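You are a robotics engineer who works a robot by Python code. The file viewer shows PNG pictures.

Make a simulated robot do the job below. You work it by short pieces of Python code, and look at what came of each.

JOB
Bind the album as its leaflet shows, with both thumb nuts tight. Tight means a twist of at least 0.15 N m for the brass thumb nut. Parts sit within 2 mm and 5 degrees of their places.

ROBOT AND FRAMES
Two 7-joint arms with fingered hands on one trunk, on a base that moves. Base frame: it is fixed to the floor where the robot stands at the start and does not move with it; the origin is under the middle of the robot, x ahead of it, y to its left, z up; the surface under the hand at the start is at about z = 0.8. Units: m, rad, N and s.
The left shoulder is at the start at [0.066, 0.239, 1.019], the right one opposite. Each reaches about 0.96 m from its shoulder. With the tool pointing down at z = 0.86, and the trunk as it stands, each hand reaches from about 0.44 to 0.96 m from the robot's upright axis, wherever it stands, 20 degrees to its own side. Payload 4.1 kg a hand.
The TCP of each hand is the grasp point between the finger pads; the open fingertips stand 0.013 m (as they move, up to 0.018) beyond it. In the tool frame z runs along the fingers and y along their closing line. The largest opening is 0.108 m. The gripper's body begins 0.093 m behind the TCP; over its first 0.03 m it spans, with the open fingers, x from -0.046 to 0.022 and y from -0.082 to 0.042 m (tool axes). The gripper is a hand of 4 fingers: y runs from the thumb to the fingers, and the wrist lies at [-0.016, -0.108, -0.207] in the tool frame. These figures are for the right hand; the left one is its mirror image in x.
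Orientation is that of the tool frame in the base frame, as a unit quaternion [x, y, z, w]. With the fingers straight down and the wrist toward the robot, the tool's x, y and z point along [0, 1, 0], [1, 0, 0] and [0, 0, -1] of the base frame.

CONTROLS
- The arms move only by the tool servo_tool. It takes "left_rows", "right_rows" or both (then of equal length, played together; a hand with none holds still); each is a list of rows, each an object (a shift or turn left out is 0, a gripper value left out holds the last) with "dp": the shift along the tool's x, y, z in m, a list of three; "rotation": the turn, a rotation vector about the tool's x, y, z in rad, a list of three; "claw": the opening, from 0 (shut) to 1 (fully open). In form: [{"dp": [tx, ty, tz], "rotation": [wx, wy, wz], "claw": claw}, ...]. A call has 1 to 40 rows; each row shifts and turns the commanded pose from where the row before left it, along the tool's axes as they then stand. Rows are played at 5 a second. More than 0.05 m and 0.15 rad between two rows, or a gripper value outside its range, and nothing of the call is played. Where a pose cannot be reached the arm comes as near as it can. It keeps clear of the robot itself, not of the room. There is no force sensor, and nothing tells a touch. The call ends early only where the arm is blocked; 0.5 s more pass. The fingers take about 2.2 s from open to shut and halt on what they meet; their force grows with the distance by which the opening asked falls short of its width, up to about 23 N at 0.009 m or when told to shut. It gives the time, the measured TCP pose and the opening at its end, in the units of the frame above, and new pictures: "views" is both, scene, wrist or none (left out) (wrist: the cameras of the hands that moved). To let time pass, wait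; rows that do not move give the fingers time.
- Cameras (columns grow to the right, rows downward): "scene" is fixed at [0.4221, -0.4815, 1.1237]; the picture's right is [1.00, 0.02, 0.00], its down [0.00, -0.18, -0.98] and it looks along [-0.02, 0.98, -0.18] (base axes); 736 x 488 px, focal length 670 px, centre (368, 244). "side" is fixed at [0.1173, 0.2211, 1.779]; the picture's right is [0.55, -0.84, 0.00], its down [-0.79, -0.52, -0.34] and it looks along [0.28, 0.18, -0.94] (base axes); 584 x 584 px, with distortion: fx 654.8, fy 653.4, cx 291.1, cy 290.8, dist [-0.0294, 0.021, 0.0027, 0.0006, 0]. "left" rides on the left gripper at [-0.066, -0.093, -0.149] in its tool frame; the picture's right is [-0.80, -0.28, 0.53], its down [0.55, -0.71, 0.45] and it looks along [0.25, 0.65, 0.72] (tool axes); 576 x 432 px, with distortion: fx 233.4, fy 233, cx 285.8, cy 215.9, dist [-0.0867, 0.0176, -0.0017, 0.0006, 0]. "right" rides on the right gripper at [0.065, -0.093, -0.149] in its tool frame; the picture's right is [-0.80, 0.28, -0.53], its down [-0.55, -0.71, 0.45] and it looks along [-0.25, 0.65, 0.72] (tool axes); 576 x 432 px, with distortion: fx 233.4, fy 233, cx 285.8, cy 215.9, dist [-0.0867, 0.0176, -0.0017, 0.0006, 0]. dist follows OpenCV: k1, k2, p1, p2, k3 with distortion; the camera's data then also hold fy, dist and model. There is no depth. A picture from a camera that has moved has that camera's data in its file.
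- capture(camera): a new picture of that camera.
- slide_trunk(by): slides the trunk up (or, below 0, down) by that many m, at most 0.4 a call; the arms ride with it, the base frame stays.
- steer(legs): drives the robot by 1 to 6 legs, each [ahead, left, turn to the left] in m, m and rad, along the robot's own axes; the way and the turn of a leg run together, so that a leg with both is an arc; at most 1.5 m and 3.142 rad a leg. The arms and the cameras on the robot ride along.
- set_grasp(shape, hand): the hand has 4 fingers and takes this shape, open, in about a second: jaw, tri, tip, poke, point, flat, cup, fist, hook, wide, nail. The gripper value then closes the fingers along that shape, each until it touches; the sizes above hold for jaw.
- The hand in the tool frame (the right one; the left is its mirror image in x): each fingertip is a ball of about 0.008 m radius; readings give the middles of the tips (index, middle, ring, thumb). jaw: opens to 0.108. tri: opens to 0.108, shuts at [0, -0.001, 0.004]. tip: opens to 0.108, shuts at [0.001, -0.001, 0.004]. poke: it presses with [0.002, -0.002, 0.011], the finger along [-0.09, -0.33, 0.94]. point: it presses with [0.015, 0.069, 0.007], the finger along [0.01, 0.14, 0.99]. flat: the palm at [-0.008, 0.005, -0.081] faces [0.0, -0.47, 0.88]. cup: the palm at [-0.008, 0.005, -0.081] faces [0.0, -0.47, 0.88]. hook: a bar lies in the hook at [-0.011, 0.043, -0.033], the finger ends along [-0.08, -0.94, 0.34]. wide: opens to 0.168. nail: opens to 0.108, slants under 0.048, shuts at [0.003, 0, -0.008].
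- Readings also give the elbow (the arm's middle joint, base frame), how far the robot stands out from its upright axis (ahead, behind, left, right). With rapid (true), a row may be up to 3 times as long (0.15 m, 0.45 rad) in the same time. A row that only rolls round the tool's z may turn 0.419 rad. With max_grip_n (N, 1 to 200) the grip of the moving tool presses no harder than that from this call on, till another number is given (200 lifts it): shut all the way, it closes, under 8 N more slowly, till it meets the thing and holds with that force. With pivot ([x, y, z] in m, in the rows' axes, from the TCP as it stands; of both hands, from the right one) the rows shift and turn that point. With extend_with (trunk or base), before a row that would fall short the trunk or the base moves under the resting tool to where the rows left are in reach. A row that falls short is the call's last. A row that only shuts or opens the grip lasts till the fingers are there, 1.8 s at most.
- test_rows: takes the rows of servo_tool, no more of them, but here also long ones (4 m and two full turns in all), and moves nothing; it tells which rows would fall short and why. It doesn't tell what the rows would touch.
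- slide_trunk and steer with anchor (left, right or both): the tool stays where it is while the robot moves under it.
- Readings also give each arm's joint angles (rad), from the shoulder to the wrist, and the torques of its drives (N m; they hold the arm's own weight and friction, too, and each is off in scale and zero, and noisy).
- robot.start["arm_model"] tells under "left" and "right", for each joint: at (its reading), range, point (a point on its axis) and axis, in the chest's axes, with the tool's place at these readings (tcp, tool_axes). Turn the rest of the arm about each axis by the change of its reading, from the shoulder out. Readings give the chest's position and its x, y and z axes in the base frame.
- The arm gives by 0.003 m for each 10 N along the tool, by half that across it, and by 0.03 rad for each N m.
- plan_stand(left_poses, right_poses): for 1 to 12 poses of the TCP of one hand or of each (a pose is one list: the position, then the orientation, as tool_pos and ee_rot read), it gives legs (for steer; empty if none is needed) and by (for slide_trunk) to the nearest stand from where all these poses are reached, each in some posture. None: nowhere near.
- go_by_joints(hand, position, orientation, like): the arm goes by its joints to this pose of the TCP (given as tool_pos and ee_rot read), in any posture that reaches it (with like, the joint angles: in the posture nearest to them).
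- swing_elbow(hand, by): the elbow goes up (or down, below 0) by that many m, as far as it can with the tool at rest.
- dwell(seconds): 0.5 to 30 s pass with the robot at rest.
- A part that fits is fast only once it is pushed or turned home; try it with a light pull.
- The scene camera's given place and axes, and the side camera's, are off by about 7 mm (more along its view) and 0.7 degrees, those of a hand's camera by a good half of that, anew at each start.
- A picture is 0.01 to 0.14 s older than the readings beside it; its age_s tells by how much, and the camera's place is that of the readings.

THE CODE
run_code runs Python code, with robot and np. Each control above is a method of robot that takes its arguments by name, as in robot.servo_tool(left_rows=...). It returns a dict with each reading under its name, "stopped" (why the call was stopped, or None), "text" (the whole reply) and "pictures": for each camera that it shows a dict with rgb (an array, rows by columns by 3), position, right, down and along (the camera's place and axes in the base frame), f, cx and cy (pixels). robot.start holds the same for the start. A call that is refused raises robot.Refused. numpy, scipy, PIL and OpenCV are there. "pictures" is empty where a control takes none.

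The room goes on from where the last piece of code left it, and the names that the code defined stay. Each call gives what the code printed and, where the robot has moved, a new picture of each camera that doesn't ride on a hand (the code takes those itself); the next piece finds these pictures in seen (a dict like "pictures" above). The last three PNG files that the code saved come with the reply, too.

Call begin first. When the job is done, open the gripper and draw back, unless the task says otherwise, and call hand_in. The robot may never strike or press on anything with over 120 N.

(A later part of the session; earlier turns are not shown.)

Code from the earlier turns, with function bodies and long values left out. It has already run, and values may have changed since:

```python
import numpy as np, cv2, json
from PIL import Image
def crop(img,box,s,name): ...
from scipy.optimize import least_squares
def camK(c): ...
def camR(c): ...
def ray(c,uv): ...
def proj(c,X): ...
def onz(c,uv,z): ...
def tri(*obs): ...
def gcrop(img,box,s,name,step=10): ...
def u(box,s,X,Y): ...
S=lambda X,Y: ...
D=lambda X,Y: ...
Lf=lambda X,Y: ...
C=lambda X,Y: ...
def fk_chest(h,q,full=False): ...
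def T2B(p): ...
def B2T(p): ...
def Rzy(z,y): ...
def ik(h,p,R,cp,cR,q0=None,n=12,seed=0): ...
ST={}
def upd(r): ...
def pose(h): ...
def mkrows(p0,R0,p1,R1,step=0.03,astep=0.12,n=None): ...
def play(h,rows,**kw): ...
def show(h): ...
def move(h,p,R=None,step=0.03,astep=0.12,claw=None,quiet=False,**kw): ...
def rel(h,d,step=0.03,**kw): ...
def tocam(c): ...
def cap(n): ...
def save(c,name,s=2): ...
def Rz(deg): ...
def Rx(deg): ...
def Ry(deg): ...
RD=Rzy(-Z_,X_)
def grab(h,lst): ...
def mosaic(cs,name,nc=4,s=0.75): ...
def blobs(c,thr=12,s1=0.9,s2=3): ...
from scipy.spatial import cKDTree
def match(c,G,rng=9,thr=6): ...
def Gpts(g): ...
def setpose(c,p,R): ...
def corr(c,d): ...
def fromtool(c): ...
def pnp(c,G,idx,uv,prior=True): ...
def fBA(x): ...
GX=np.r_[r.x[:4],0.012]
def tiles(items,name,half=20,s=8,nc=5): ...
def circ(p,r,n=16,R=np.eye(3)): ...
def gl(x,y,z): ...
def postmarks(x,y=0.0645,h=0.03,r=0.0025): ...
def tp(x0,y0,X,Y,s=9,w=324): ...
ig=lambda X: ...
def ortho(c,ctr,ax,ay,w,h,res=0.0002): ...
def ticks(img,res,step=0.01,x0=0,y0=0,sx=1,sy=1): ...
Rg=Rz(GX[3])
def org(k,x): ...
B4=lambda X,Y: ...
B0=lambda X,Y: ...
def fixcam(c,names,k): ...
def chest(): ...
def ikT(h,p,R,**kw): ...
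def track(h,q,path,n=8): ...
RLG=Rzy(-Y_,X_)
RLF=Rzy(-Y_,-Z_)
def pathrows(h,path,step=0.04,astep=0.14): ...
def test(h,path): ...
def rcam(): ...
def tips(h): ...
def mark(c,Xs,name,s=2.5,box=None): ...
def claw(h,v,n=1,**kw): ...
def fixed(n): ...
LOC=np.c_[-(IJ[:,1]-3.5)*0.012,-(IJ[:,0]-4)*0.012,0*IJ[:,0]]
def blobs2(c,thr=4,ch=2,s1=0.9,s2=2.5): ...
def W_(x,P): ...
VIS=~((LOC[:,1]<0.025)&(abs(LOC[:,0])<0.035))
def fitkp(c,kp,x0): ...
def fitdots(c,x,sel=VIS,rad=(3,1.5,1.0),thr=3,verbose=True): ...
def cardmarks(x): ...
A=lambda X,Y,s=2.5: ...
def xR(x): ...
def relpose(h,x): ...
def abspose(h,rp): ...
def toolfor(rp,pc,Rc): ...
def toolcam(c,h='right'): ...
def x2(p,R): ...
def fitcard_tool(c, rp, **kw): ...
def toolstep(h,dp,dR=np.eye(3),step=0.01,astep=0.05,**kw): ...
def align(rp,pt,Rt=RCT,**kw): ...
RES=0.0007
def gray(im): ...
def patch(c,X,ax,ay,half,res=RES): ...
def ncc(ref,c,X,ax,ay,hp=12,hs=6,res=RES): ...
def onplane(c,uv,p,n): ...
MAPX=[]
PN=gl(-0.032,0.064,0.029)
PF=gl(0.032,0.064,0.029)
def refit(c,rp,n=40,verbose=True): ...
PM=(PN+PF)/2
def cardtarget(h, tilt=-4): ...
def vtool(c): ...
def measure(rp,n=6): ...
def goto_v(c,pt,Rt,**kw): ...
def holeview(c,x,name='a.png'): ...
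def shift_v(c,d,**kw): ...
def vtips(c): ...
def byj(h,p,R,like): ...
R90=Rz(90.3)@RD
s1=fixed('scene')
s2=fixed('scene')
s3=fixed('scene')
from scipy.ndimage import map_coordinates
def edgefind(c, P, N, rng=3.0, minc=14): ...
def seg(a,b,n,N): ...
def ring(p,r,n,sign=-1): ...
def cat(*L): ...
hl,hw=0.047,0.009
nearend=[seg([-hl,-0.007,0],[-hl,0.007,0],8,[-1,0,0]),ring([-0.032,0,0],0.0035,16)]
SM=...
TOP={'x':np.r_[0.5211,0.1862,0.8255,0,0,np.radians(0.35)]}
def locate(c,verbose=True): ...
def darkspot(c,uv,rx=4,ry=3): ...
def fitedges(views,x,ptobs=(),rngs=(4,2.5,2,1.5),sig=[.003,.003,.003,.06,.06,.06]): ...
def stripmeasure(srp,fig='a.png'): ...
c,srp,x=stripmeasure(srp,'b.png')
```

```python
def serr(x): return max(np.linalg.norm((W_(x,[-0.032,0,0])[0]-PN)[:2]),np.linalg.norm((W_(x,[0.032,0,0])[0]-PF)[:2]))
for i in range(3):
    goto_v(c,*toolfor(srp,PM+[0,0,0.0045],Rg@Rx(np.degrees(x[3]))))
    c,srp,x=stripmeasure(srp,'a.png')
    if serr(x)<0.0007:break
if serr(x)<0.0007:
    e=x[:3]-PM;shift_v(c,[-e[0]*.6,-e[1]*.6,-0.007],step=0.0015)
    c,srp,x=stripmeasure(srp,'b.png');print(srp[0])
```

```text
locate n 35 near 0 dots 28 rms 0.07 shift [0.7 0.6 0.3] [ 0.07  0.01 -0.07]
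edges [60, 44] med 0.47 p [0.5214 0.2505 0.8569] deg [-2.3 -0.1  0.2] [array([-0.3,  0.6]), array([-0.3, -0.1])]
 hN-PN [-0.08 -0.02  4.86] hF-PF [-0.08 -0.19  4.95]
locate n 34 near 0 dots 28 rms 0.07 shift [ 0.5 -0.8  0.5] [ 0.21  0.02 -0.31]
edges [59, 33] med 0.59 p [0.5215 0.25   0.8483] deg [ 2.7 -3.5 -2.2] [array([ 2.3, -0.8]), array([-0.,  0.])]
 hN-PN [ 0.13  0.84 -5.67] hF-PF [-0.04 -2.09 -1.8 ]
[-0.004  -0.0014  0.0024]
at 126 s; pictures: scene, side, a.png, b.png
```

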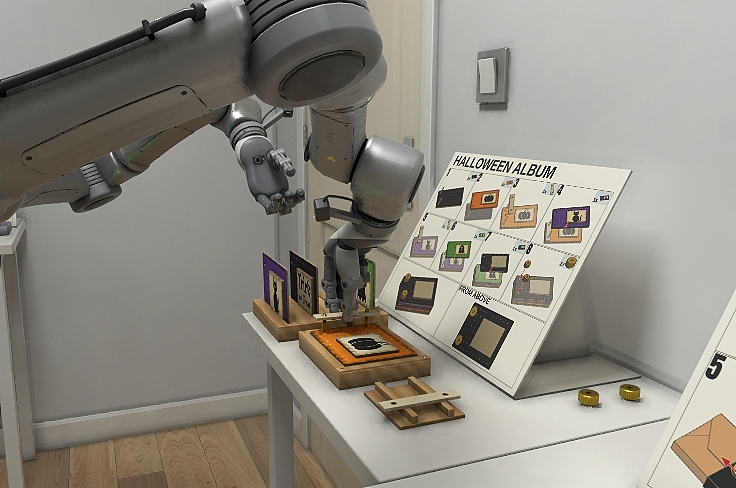

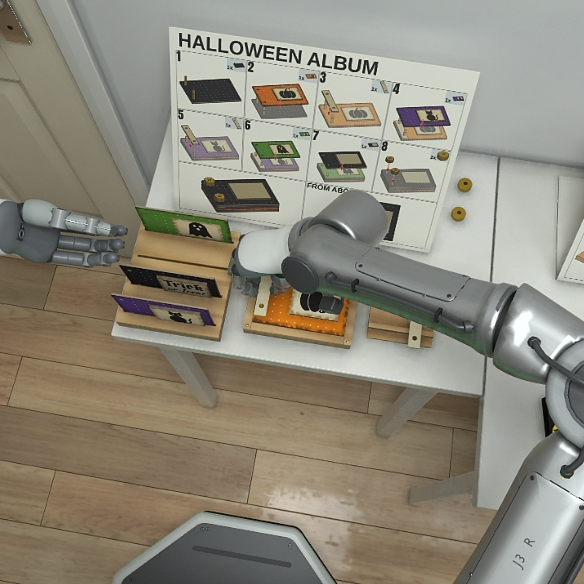

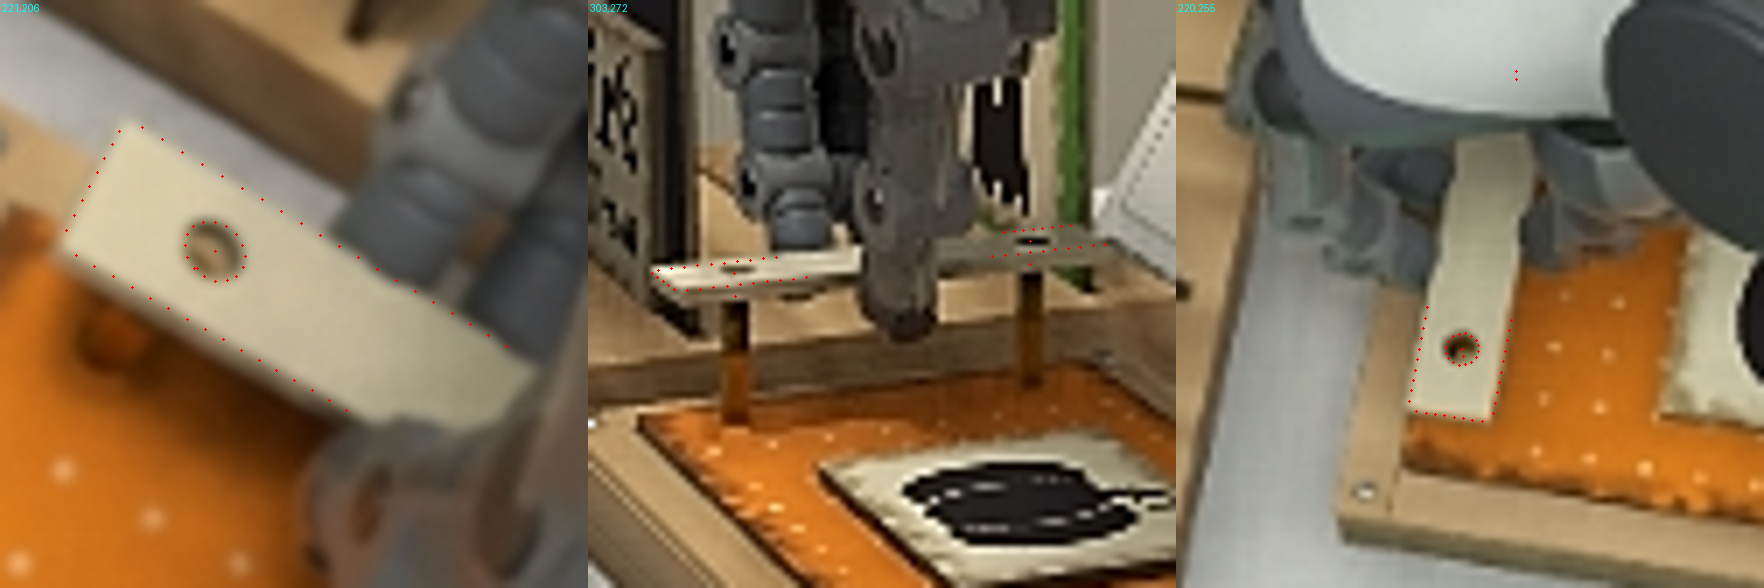

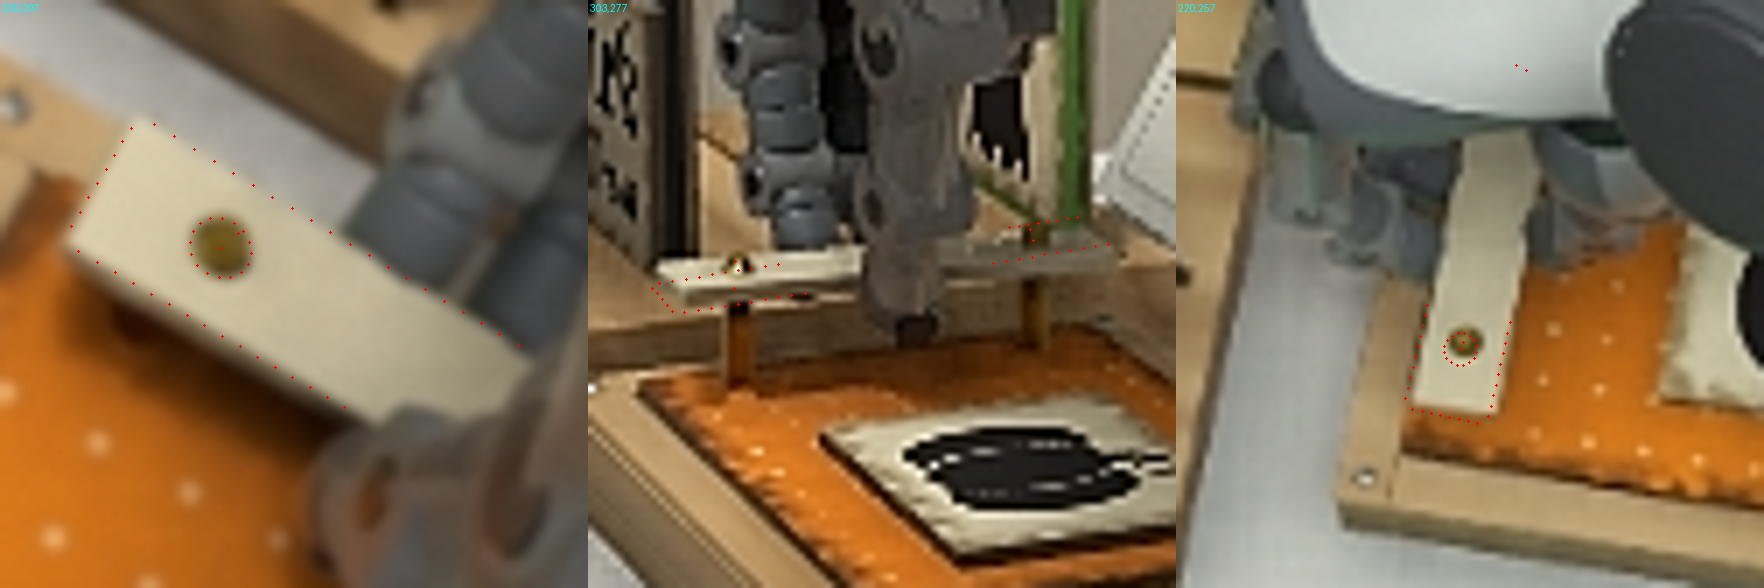

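```python
vt=vtips(c);print(vt)
dz=vt[[0,1,3],2].min()-0.008-0.8255-0.0015;print(dz)
shift_v(c,[0,0,-dz],step=0.003)
s1=fixed('scene')
claw('right',0.3);claw('right',0.3,1);s2=fixed('scene')
rel('right',[0,0,0.07],step=0.015)
c=locate(rcam());s3=fixed('scene')
Image.fromarray(np.hstack([mark(s,[PN],None,6,(295,280,395,370)) for s in(s1,s2,s3)])).save('b.png')
mark(c,[PN,PF],'a.png',6,(140,190,320,370))
```

```text
[[0.5085 0.2649 0.8473]
 [0.5264 0.2655 0.8466]
 [0.5455 0.2472 0.9212]
 [0.5173 0.2356 0.8466]]
0.011595967437563361
locate n 54 near 0 dots 30 rms 0.16 shift [-0.6  0.5 -0.2] [-0.12 -0.06 -0.31]
at 131 s; pictures: scene, side, b.png, a.png
```

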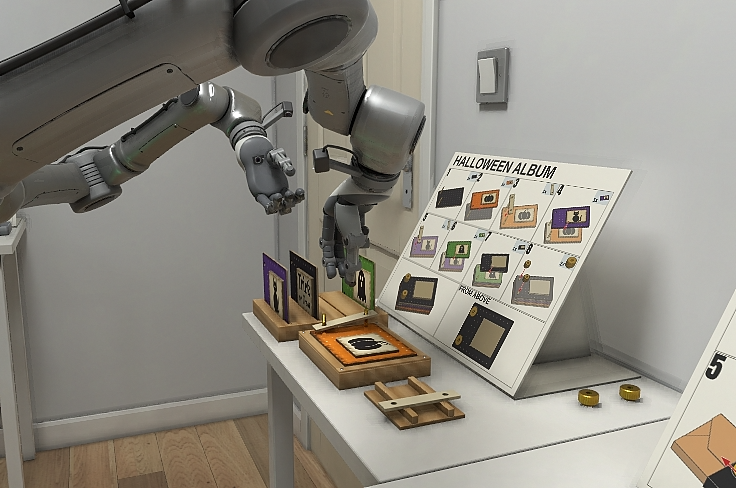

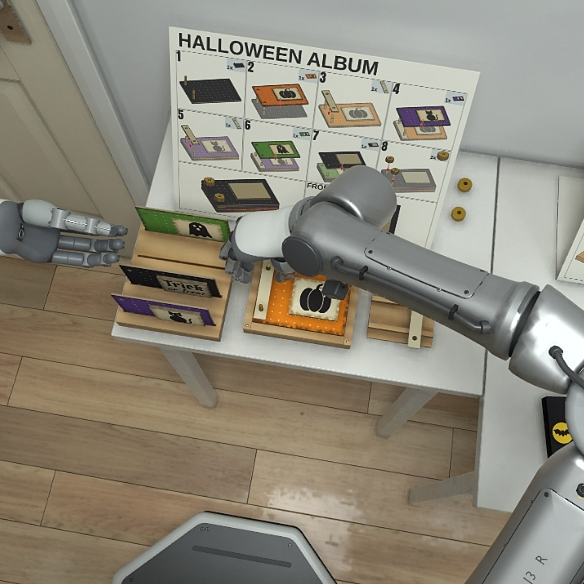

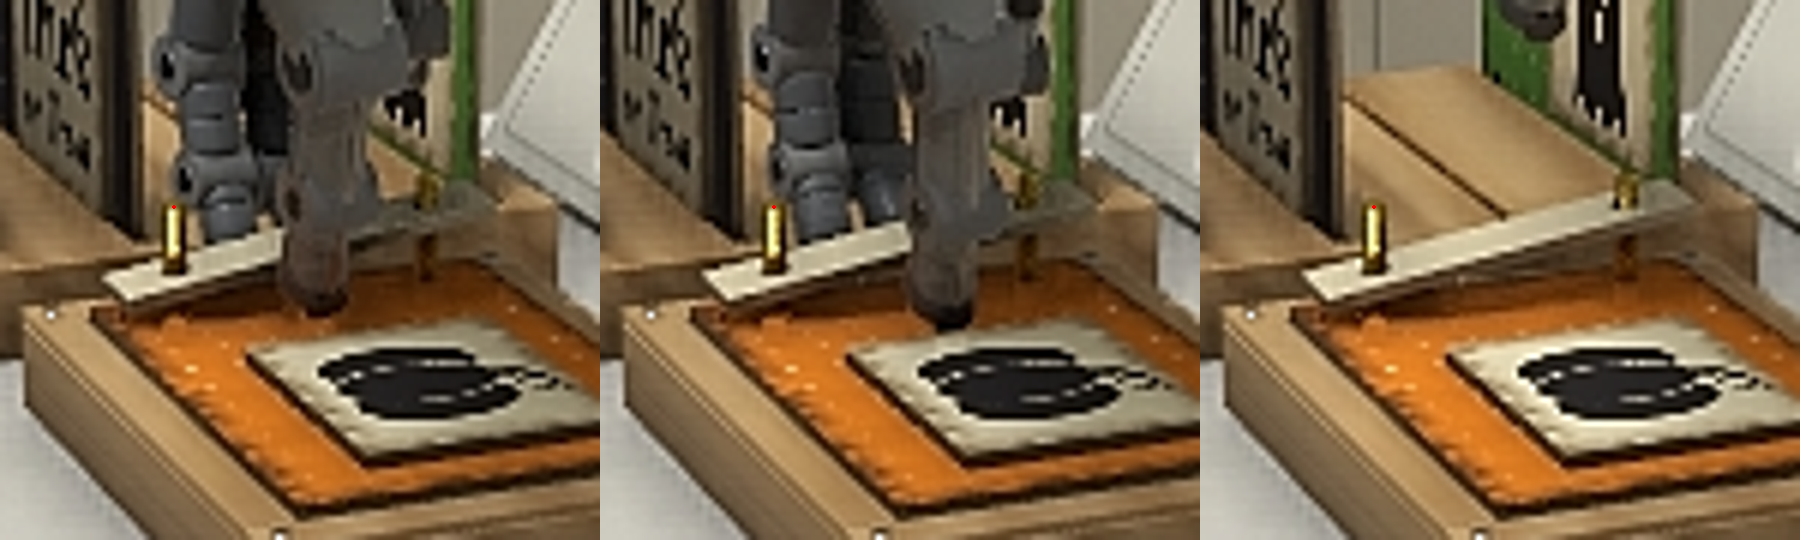

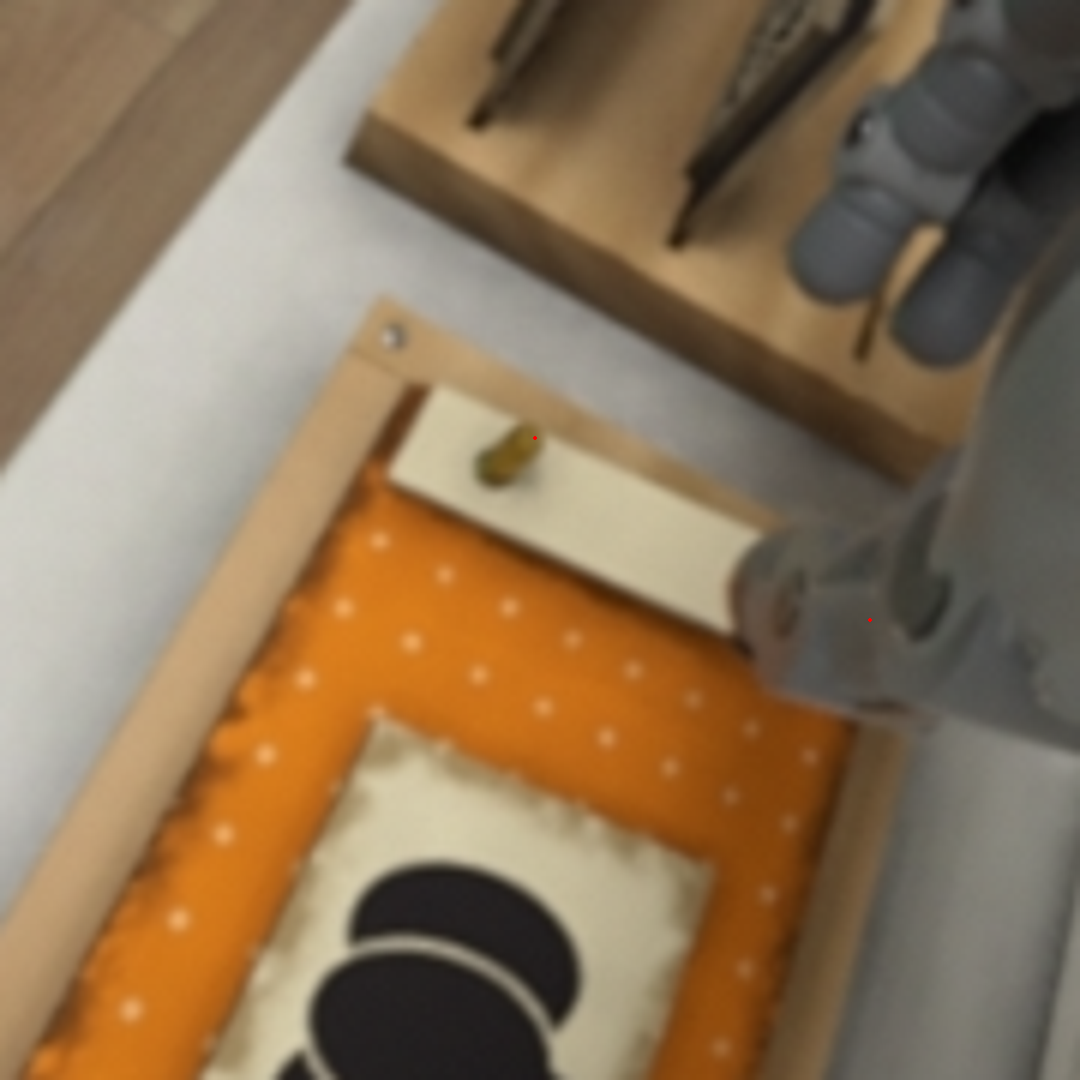

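```python
upd(robot.set_grasp(shape='poke',hand='right'));print(ST['right_fingertips'])
tipP=np.array(ST['right_fingertips'][0])
tgt=lambda z:np.array([0.5385,0.2505,z+0.008])-R90@tipP
move('right',tgt(0.875),R90,step=0.01)
c=locate(rcam());goto_v(c,tgt(0.856),R90)
c=locate(rcam());print(vtips(c)[0]);s1=fixed('scene')
mark(c,np.vstack([PN,PF,vtips(c)]),'a.png',6,(170,170,350,350));mark(s1,np.vstack([PN,PF,vtips(c)]),'b.png',8,(295,260,395,370))
```

```text
[[0.0022, 0.0055, 0.0048], [-0.0087, -0.0045, -0.0462], [-0.0271, -0.0072, -0.0562], [0.0076, -0.001, -0.0427]]
right at [0.5398 0.2467 0.8889] err mm [-0.9  1.7  1.1] deg [-0.2   0.16 -0.17]
locate n 48 near 0 dots 30 rms 0.14 shift [-1.1  0.3  1.1] [-0.   -0.13 -0.35]
locate n 42 near 0 dots 30 rms 0.17 shift [-1.   0.3 -0. ] [-0.04 -0.11 -0.29]
[0.5373 0.244  0.8655]
at 135 s; pictures: scene, side, a.png, b.png
```

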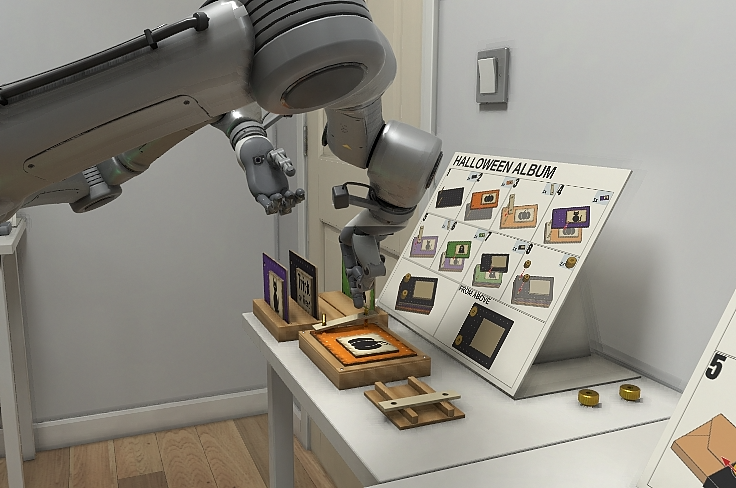

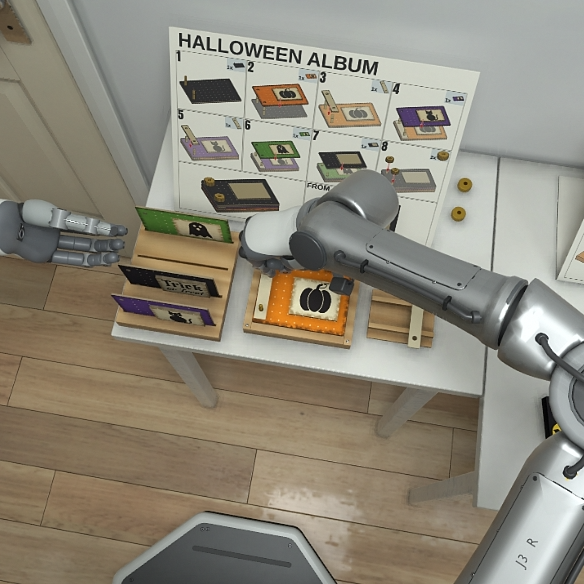

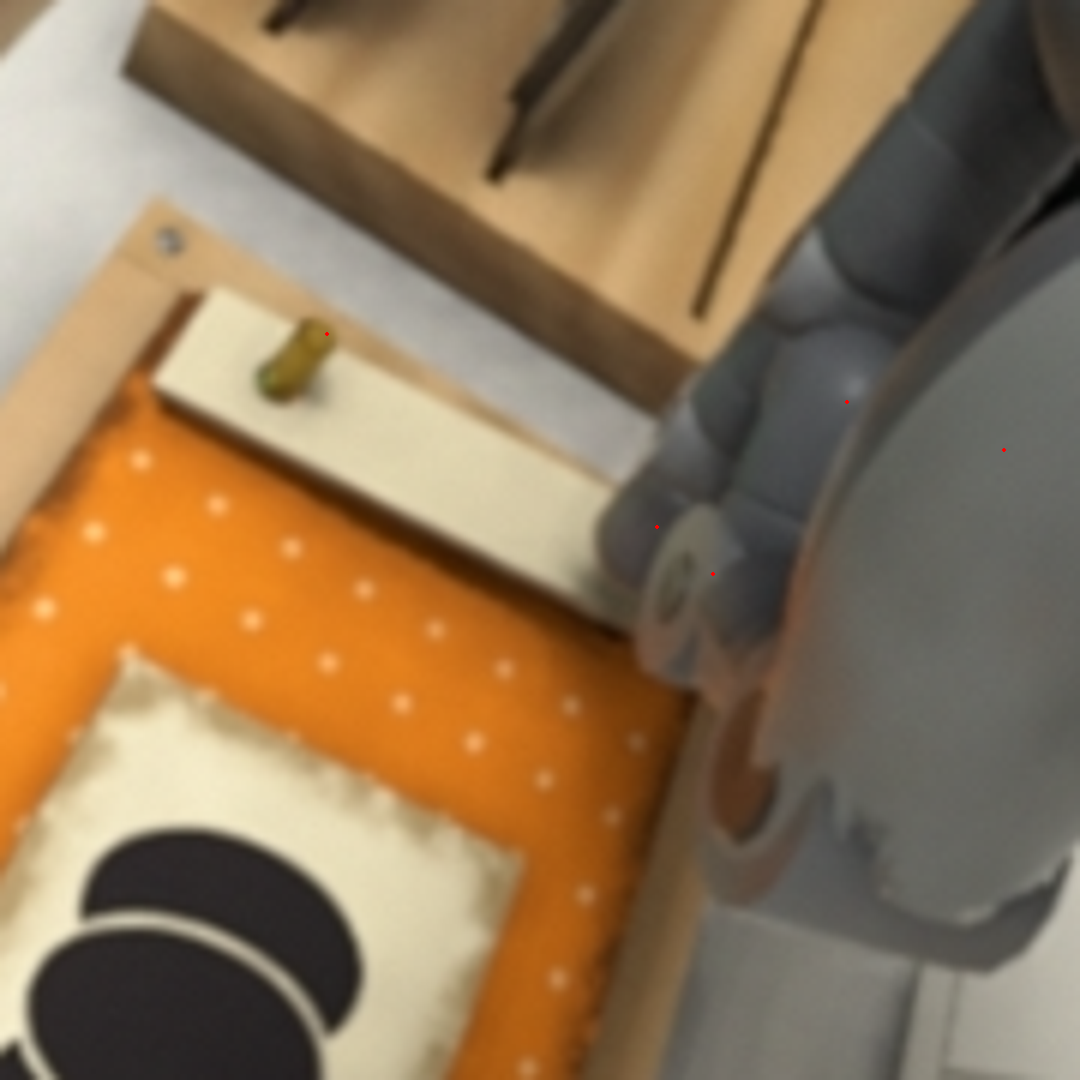

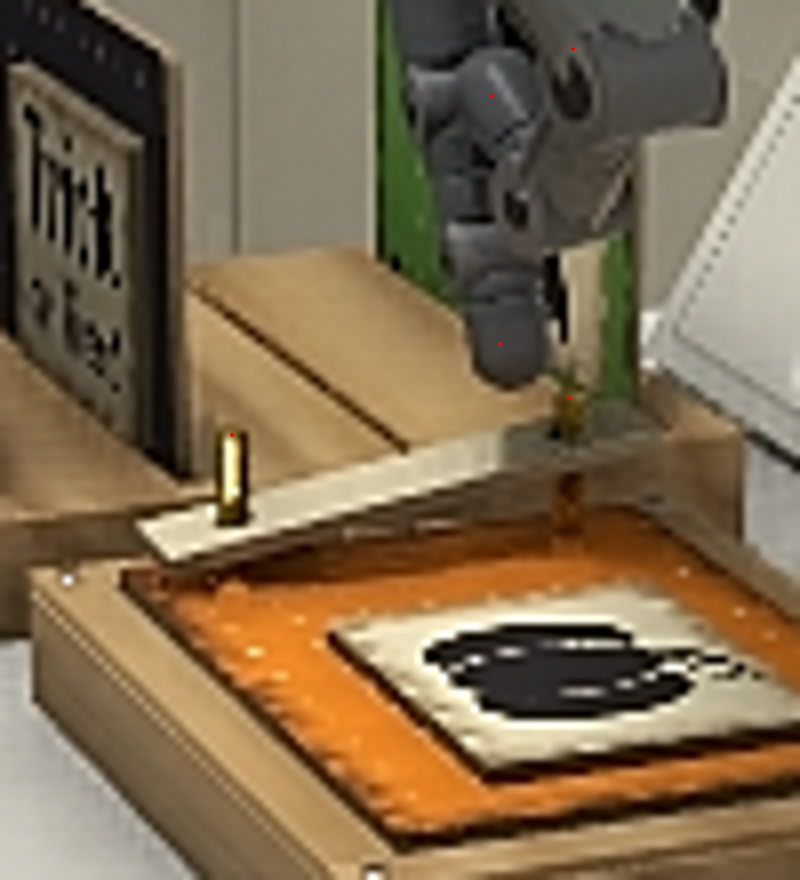

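```python
xo=TOP['x'];TOP['x']=None
print(ST['right_fingertips'],tips('right')[0])
t=tips('right')[0];rel('right',[0.5385-t[0],0.2505-t[1],-0.004],step=0.005)
ss=[]
for i in range(3):
    rel('right',[0,0,-0.006],step=0.002);s=fixed('scene');ss.append(mark(s,tips('right')[:1],None,6,(295,280,395,370)));print(tips('right')[0],ST['right_joint torques'])
Image.fromarray(np.hstack(ss)).save('b.png')
```

```text
[[0.0031, -0.0006, 0.0023], [-0.009, -0.004, -0.0509], [-0.0269, -0.0075, -0.0597], [0.0064, -0.0044, -0.0437]] [0.5383 0.2455 0.8654]
[0.5383 0.2502 0.8571] [23.38, 7.54, 8.23, -3.24, -0.76, 0.75, 0.02]
[0.5378 0.2517 0.8512] [24.1, 9.16, 8.25, -3.09, -0.71, 0.7, 0.0]
[0.5385 0.2496 0.8441] [23.78, 8.46, 8.14, -3.04, -0.77, 0.76, 0.03]
at 139 s; pictures: scene, side, b.png
```

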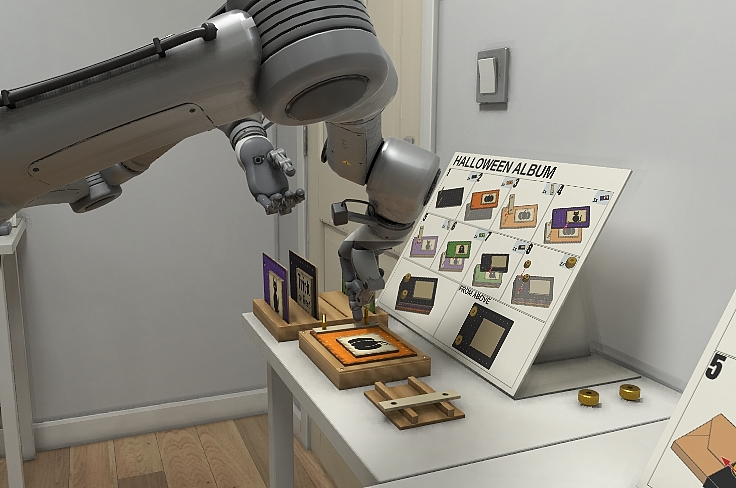

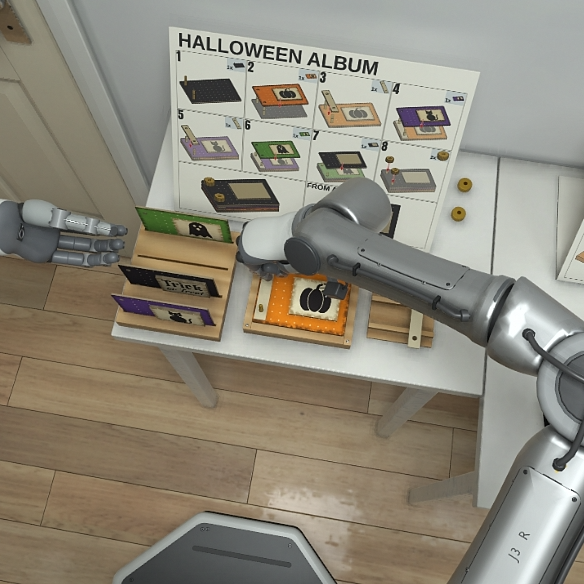

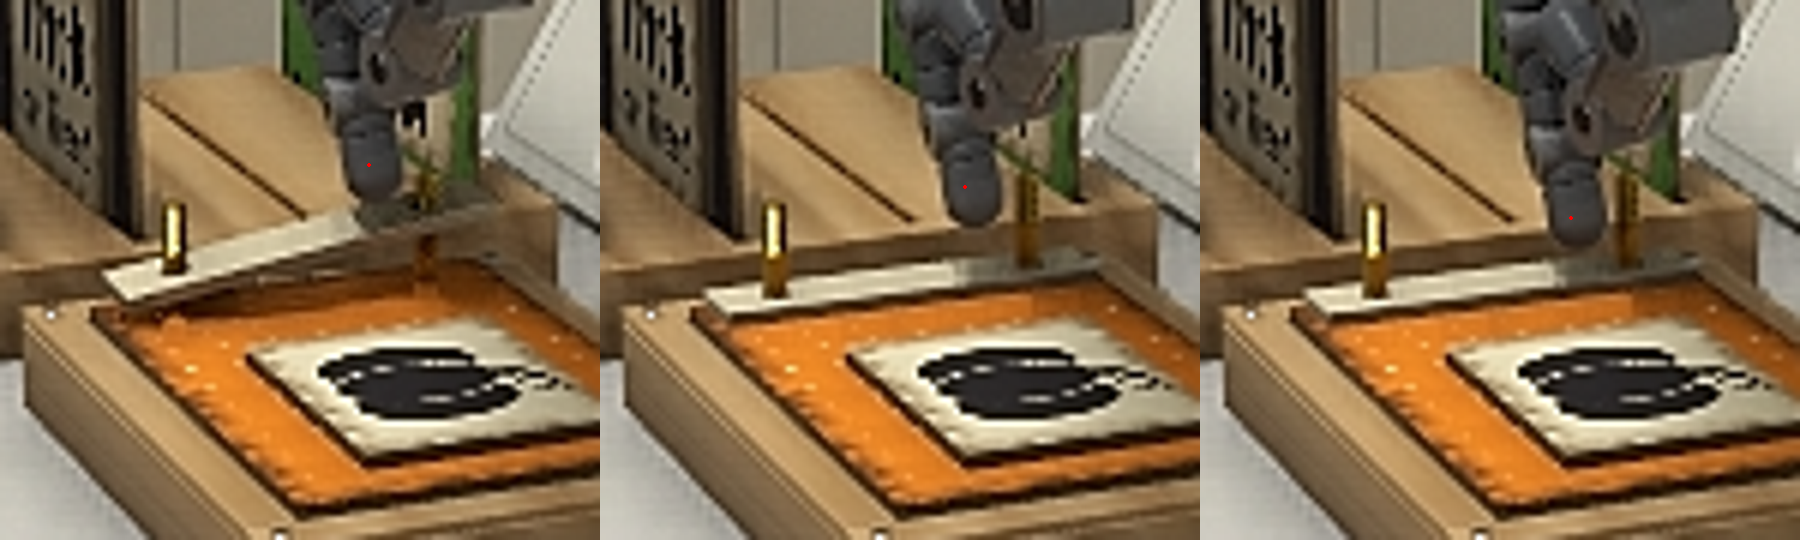

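```python
rel('right',[0,0,0.04],step=0.015)
move('right',[0.53,0.20,0.93],R90)
move('right',[0.52,0.15,0.92],RD)
upd(robot.set_grasp(shape='jaw',hand='right'));show('right')
c=locate(rcam());x=fitdots(c,xo.copy())
def postview(c,name='a.png'):
    it=[(c,proj(c,Pp-[0,0,0.008])[0],proj(c,np.vstack([circ(Pp,0.0025,10),Pp]))) for Pp in(PN,PF)]
    s=fixed('scene');it+=[(s,proj(s,Pp)[0],proj(s,[Pp])) for Pp in(PN,PF)]
    tiles(it,name,half=20,s=10,nc=4)
postview(c)
Image.fromarray(ticks(ortho(c,GX[:3]+[0,0,0.004],-Rg[:,1],-Rg[:,0],0.18,0.14,0.00016),0.00016,sx=-1,sy=-1)).save('b.png')
```

```text
right at [0.5326 0.1982 0.9317] err mm [ 2.6 -1.8  1.7] deg [ 0.34 -0.07 -0.17]
right at [0.5189 0.1494 0.9196] err mm [-1.1 -0.6 -0.4] deg [-0.12  0.19 -0.17]
right p [0.5188 0.1494 0.9196] y [ 1.    -0.    -0.006] z [-0.006 -0.006 -1.   ] open 0.1072 q [1.517, 1.002, -1.227, 2.267, 1.093, -1.553, 1.6]
locate n 109 near 3 dots 0 rms 0.03 shift [-0.5  0.3 -0.2] [ 0.11 -0.04  0.08]
dots 30 rms 0.06 p [0.5215 0.1871 0.8257] deg [ 0.08 -0.14  0.36]
at 146 s; pictures: scene, side, a.png, b.png
```

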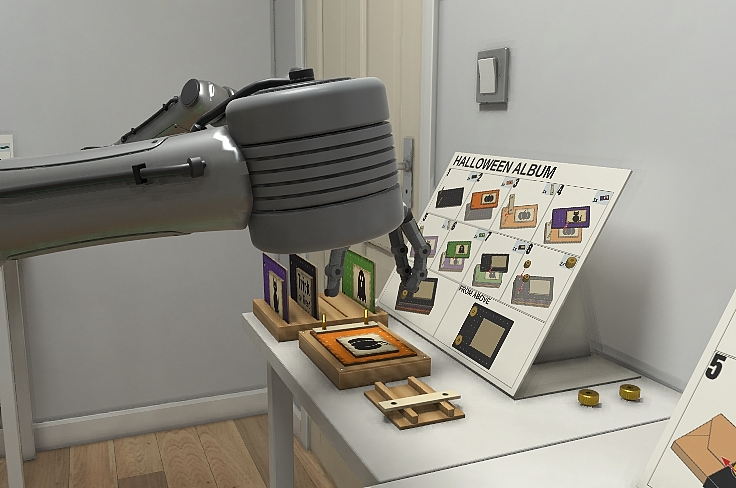

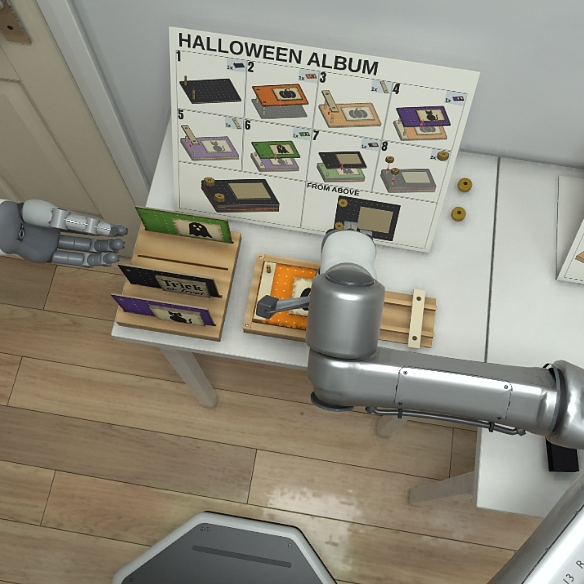

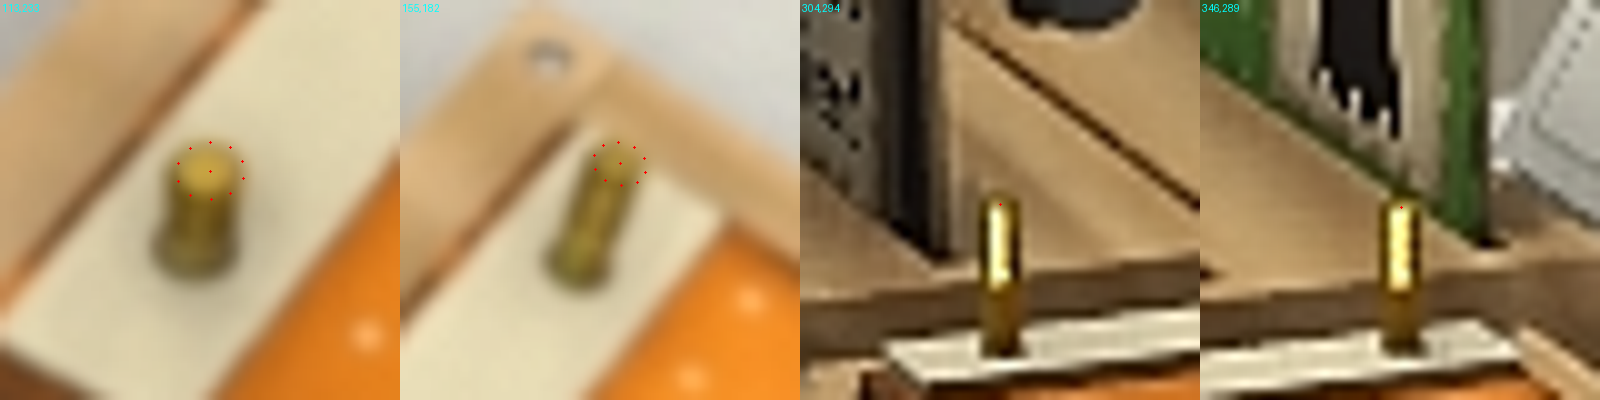

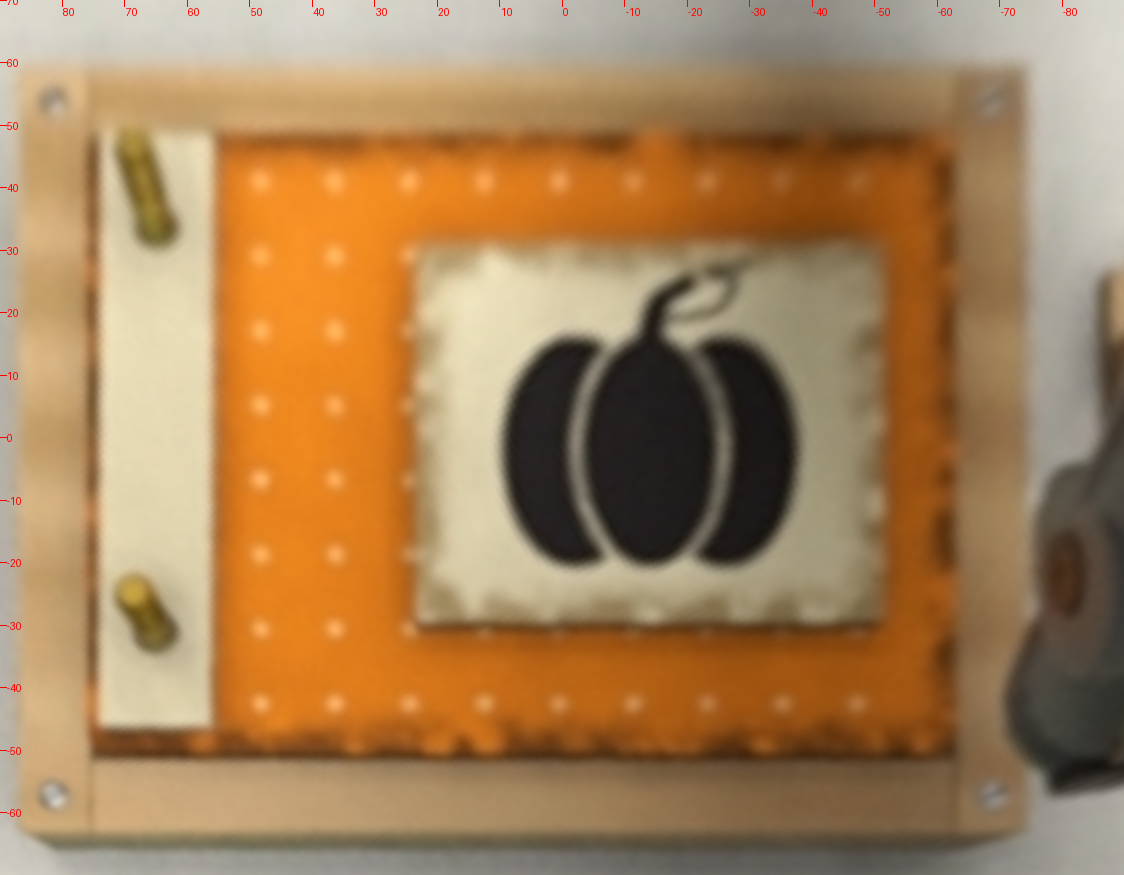

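```python
PN=PN+[0,0.0003,0];PF=PF+[0,0.0003,0];PM=(PN+PF)/2
TOP['x']=None
def left_approach(xc):
    move('left',[0.50,0.54,1.0],RLG,claw=0.17,astep=0.13)
    move('left',[xc,0.51,0.868],RLG);show('left')
    move('left',[xc,0.475,0.868],RLG,step=0.02)
    move('left',[xc,0.441,0.868],RLG,step=0.012)
    print(tips('left'))
    s=fixed('side');cl=cap('left')
    ctr=proj(s,tips('left')[3])[0].astype(int)
    mark(s,tips('left'),'b.png',7,(ctr[0]-60,ctr[1]-60,ctr[0]+60,ctr[1]+50));mark(cl,tips('left'),'c.png',4,(220,170,440,370))
move('right',[0.50,0.10,1.10],RD)
upd(robot.swing_elbow(hand='right',by=0.08))
test('left',[([0.50,0.54,1.0],RLG),([0.456,0.51,0.868],RLG),([0.456,0.44,0.868],RLG),([0.456,0.44,1.01],RLG),([0.5,0.40,1.02],RLF)])
left_approach(0.456)
```

```text
right at [0.4989 0.0984 1.1006] err mm [-1.1 -1.6  0.6] deg [ 0.25  0.03 -0.01]
every row is in reach
left fingertips at the last pose, as now bent (base frame): [[0.305, 0.568, 1.003], [0.289, 0.561, 1.003], [0.27, 0.557, 1.002], [0.295, 0.566, 1.04]]
left at [0.5016 0.539  1.0007] err mm [ 1.6 -1.   0.7] deg [-0.25 -0.36  0.42]
left at [0.4554 0.5116 0.8677] err mm [-0.6  1.6 -0.3] deg [ 0.05  0.22 -0.35]
left p [0.4554 0.5116 0.8677] y [ 1.    -0.006 -0.004] z [-0.006 -1.    -0.001] open 0.0183 q [-0.003, 0.803, 0.166, 2.162, 1.88, -0.749, 0.791]
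left at [0.4566 0.4743 0.8676] err mm [ 0.6 -0.7 -0.4] deg [0.27 0.18 0.01]
left at [0.4538 0.4428 0.8681] err mm [-2.2  1.8  0.1] deg [-0.2  -0.13  0.06]
[[0.4709 0.438  0.8773]
 [0.4691 0.4392 0.8592]
 [0.4709 0.4428 0.8396]
 [0.436  0.4397 0.8671]]
at 155 s; pictures: scene, side, b.png, c.png
```

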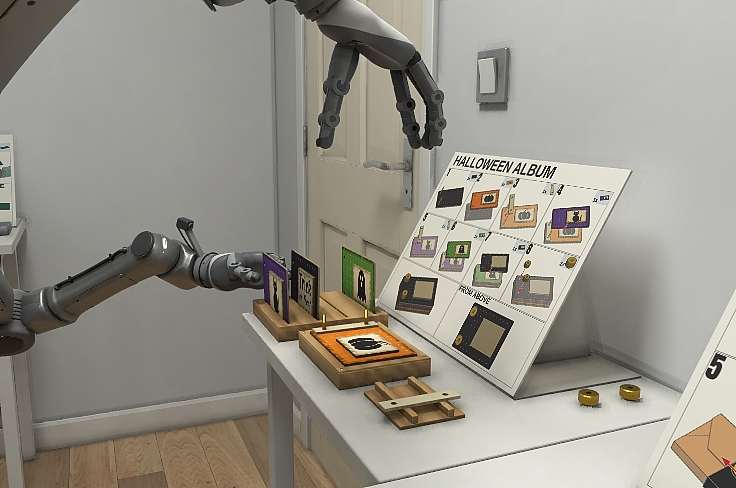

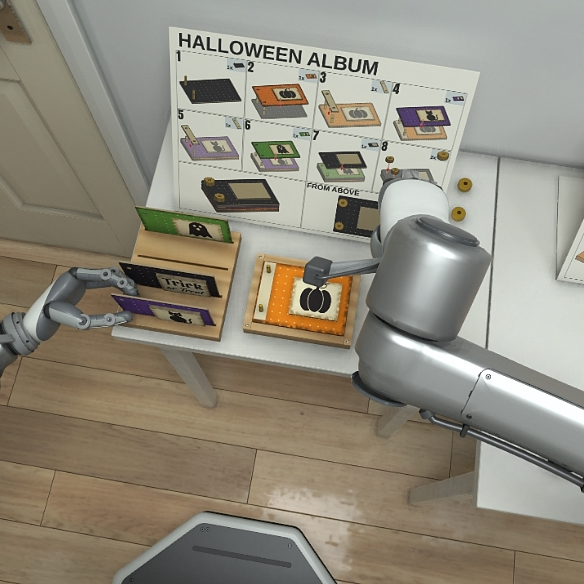

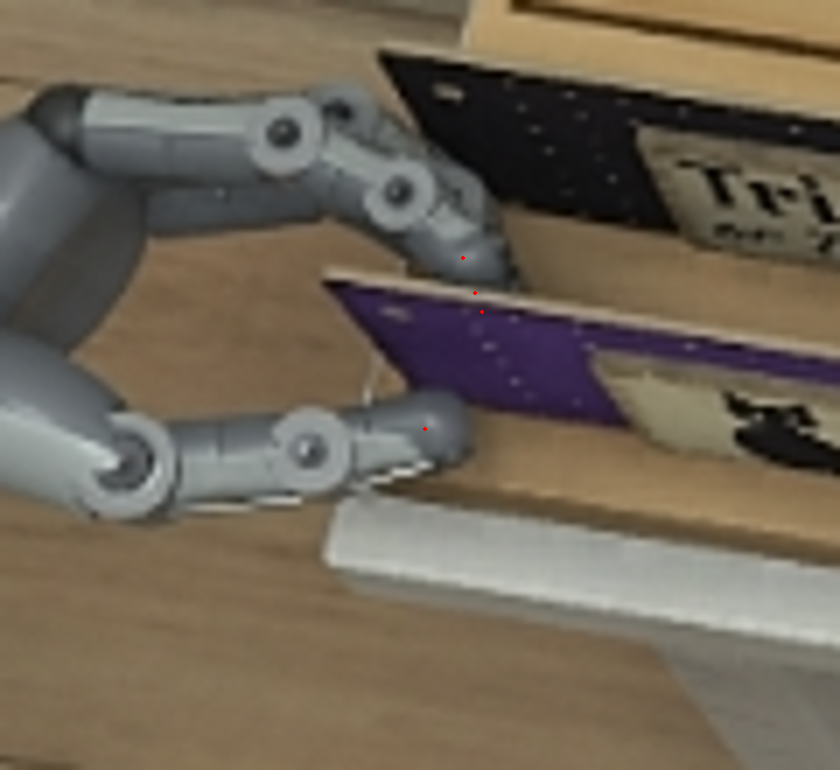

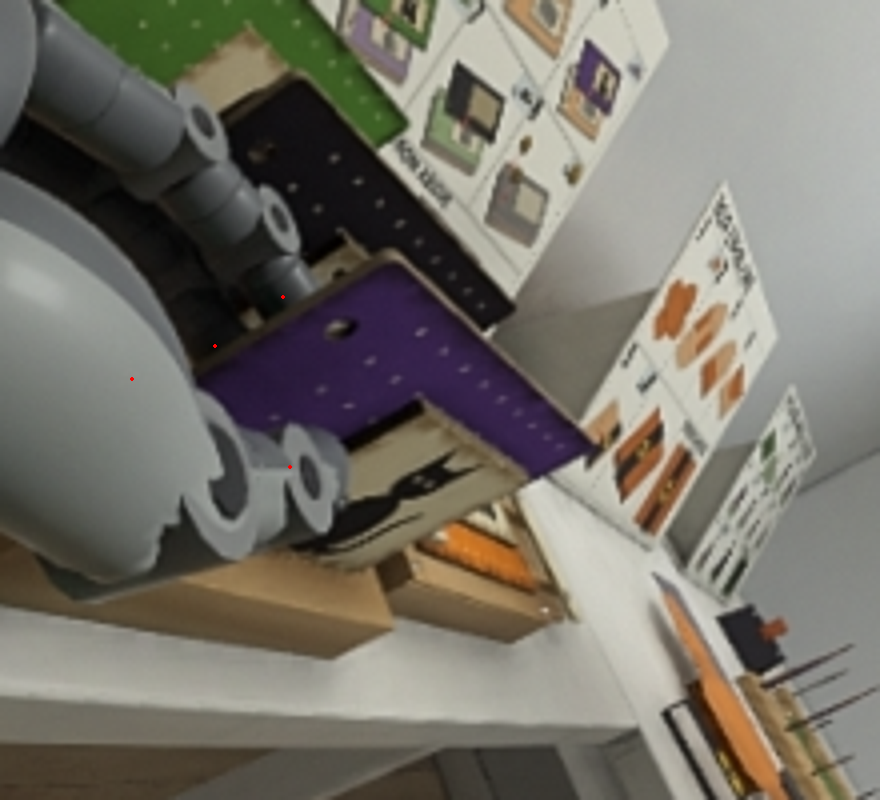

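```python
def left_take(dx,dy=-0.0015):
    rel('left',[dx,dy,0])
    claw('left',0.0,max_grip_n=200);claw('left',0.0,2);print(ST['left_opening'],tips('left'))
    rel('left',[0,0,0.032],step=0.005)
    s=fixed('scene');mark(s,tips('left'),'b.png',5,(230,200,400,350))
    rel('left',[0,0,0.11],step=0.015)
left_take(0.0018)
cl=cap('left');mark(cl,tips('left'),'c.png',2)
```

```text
0.0 [[0.4611 0.4363 0.8807]
 [0.4633 0.4358 0.8573]
 [0.4627 0.4387 0.8408]
 [0.4499 0.4368 0.869 ]]
at 163 s; pictures: scene, side, b.png, c.png
```

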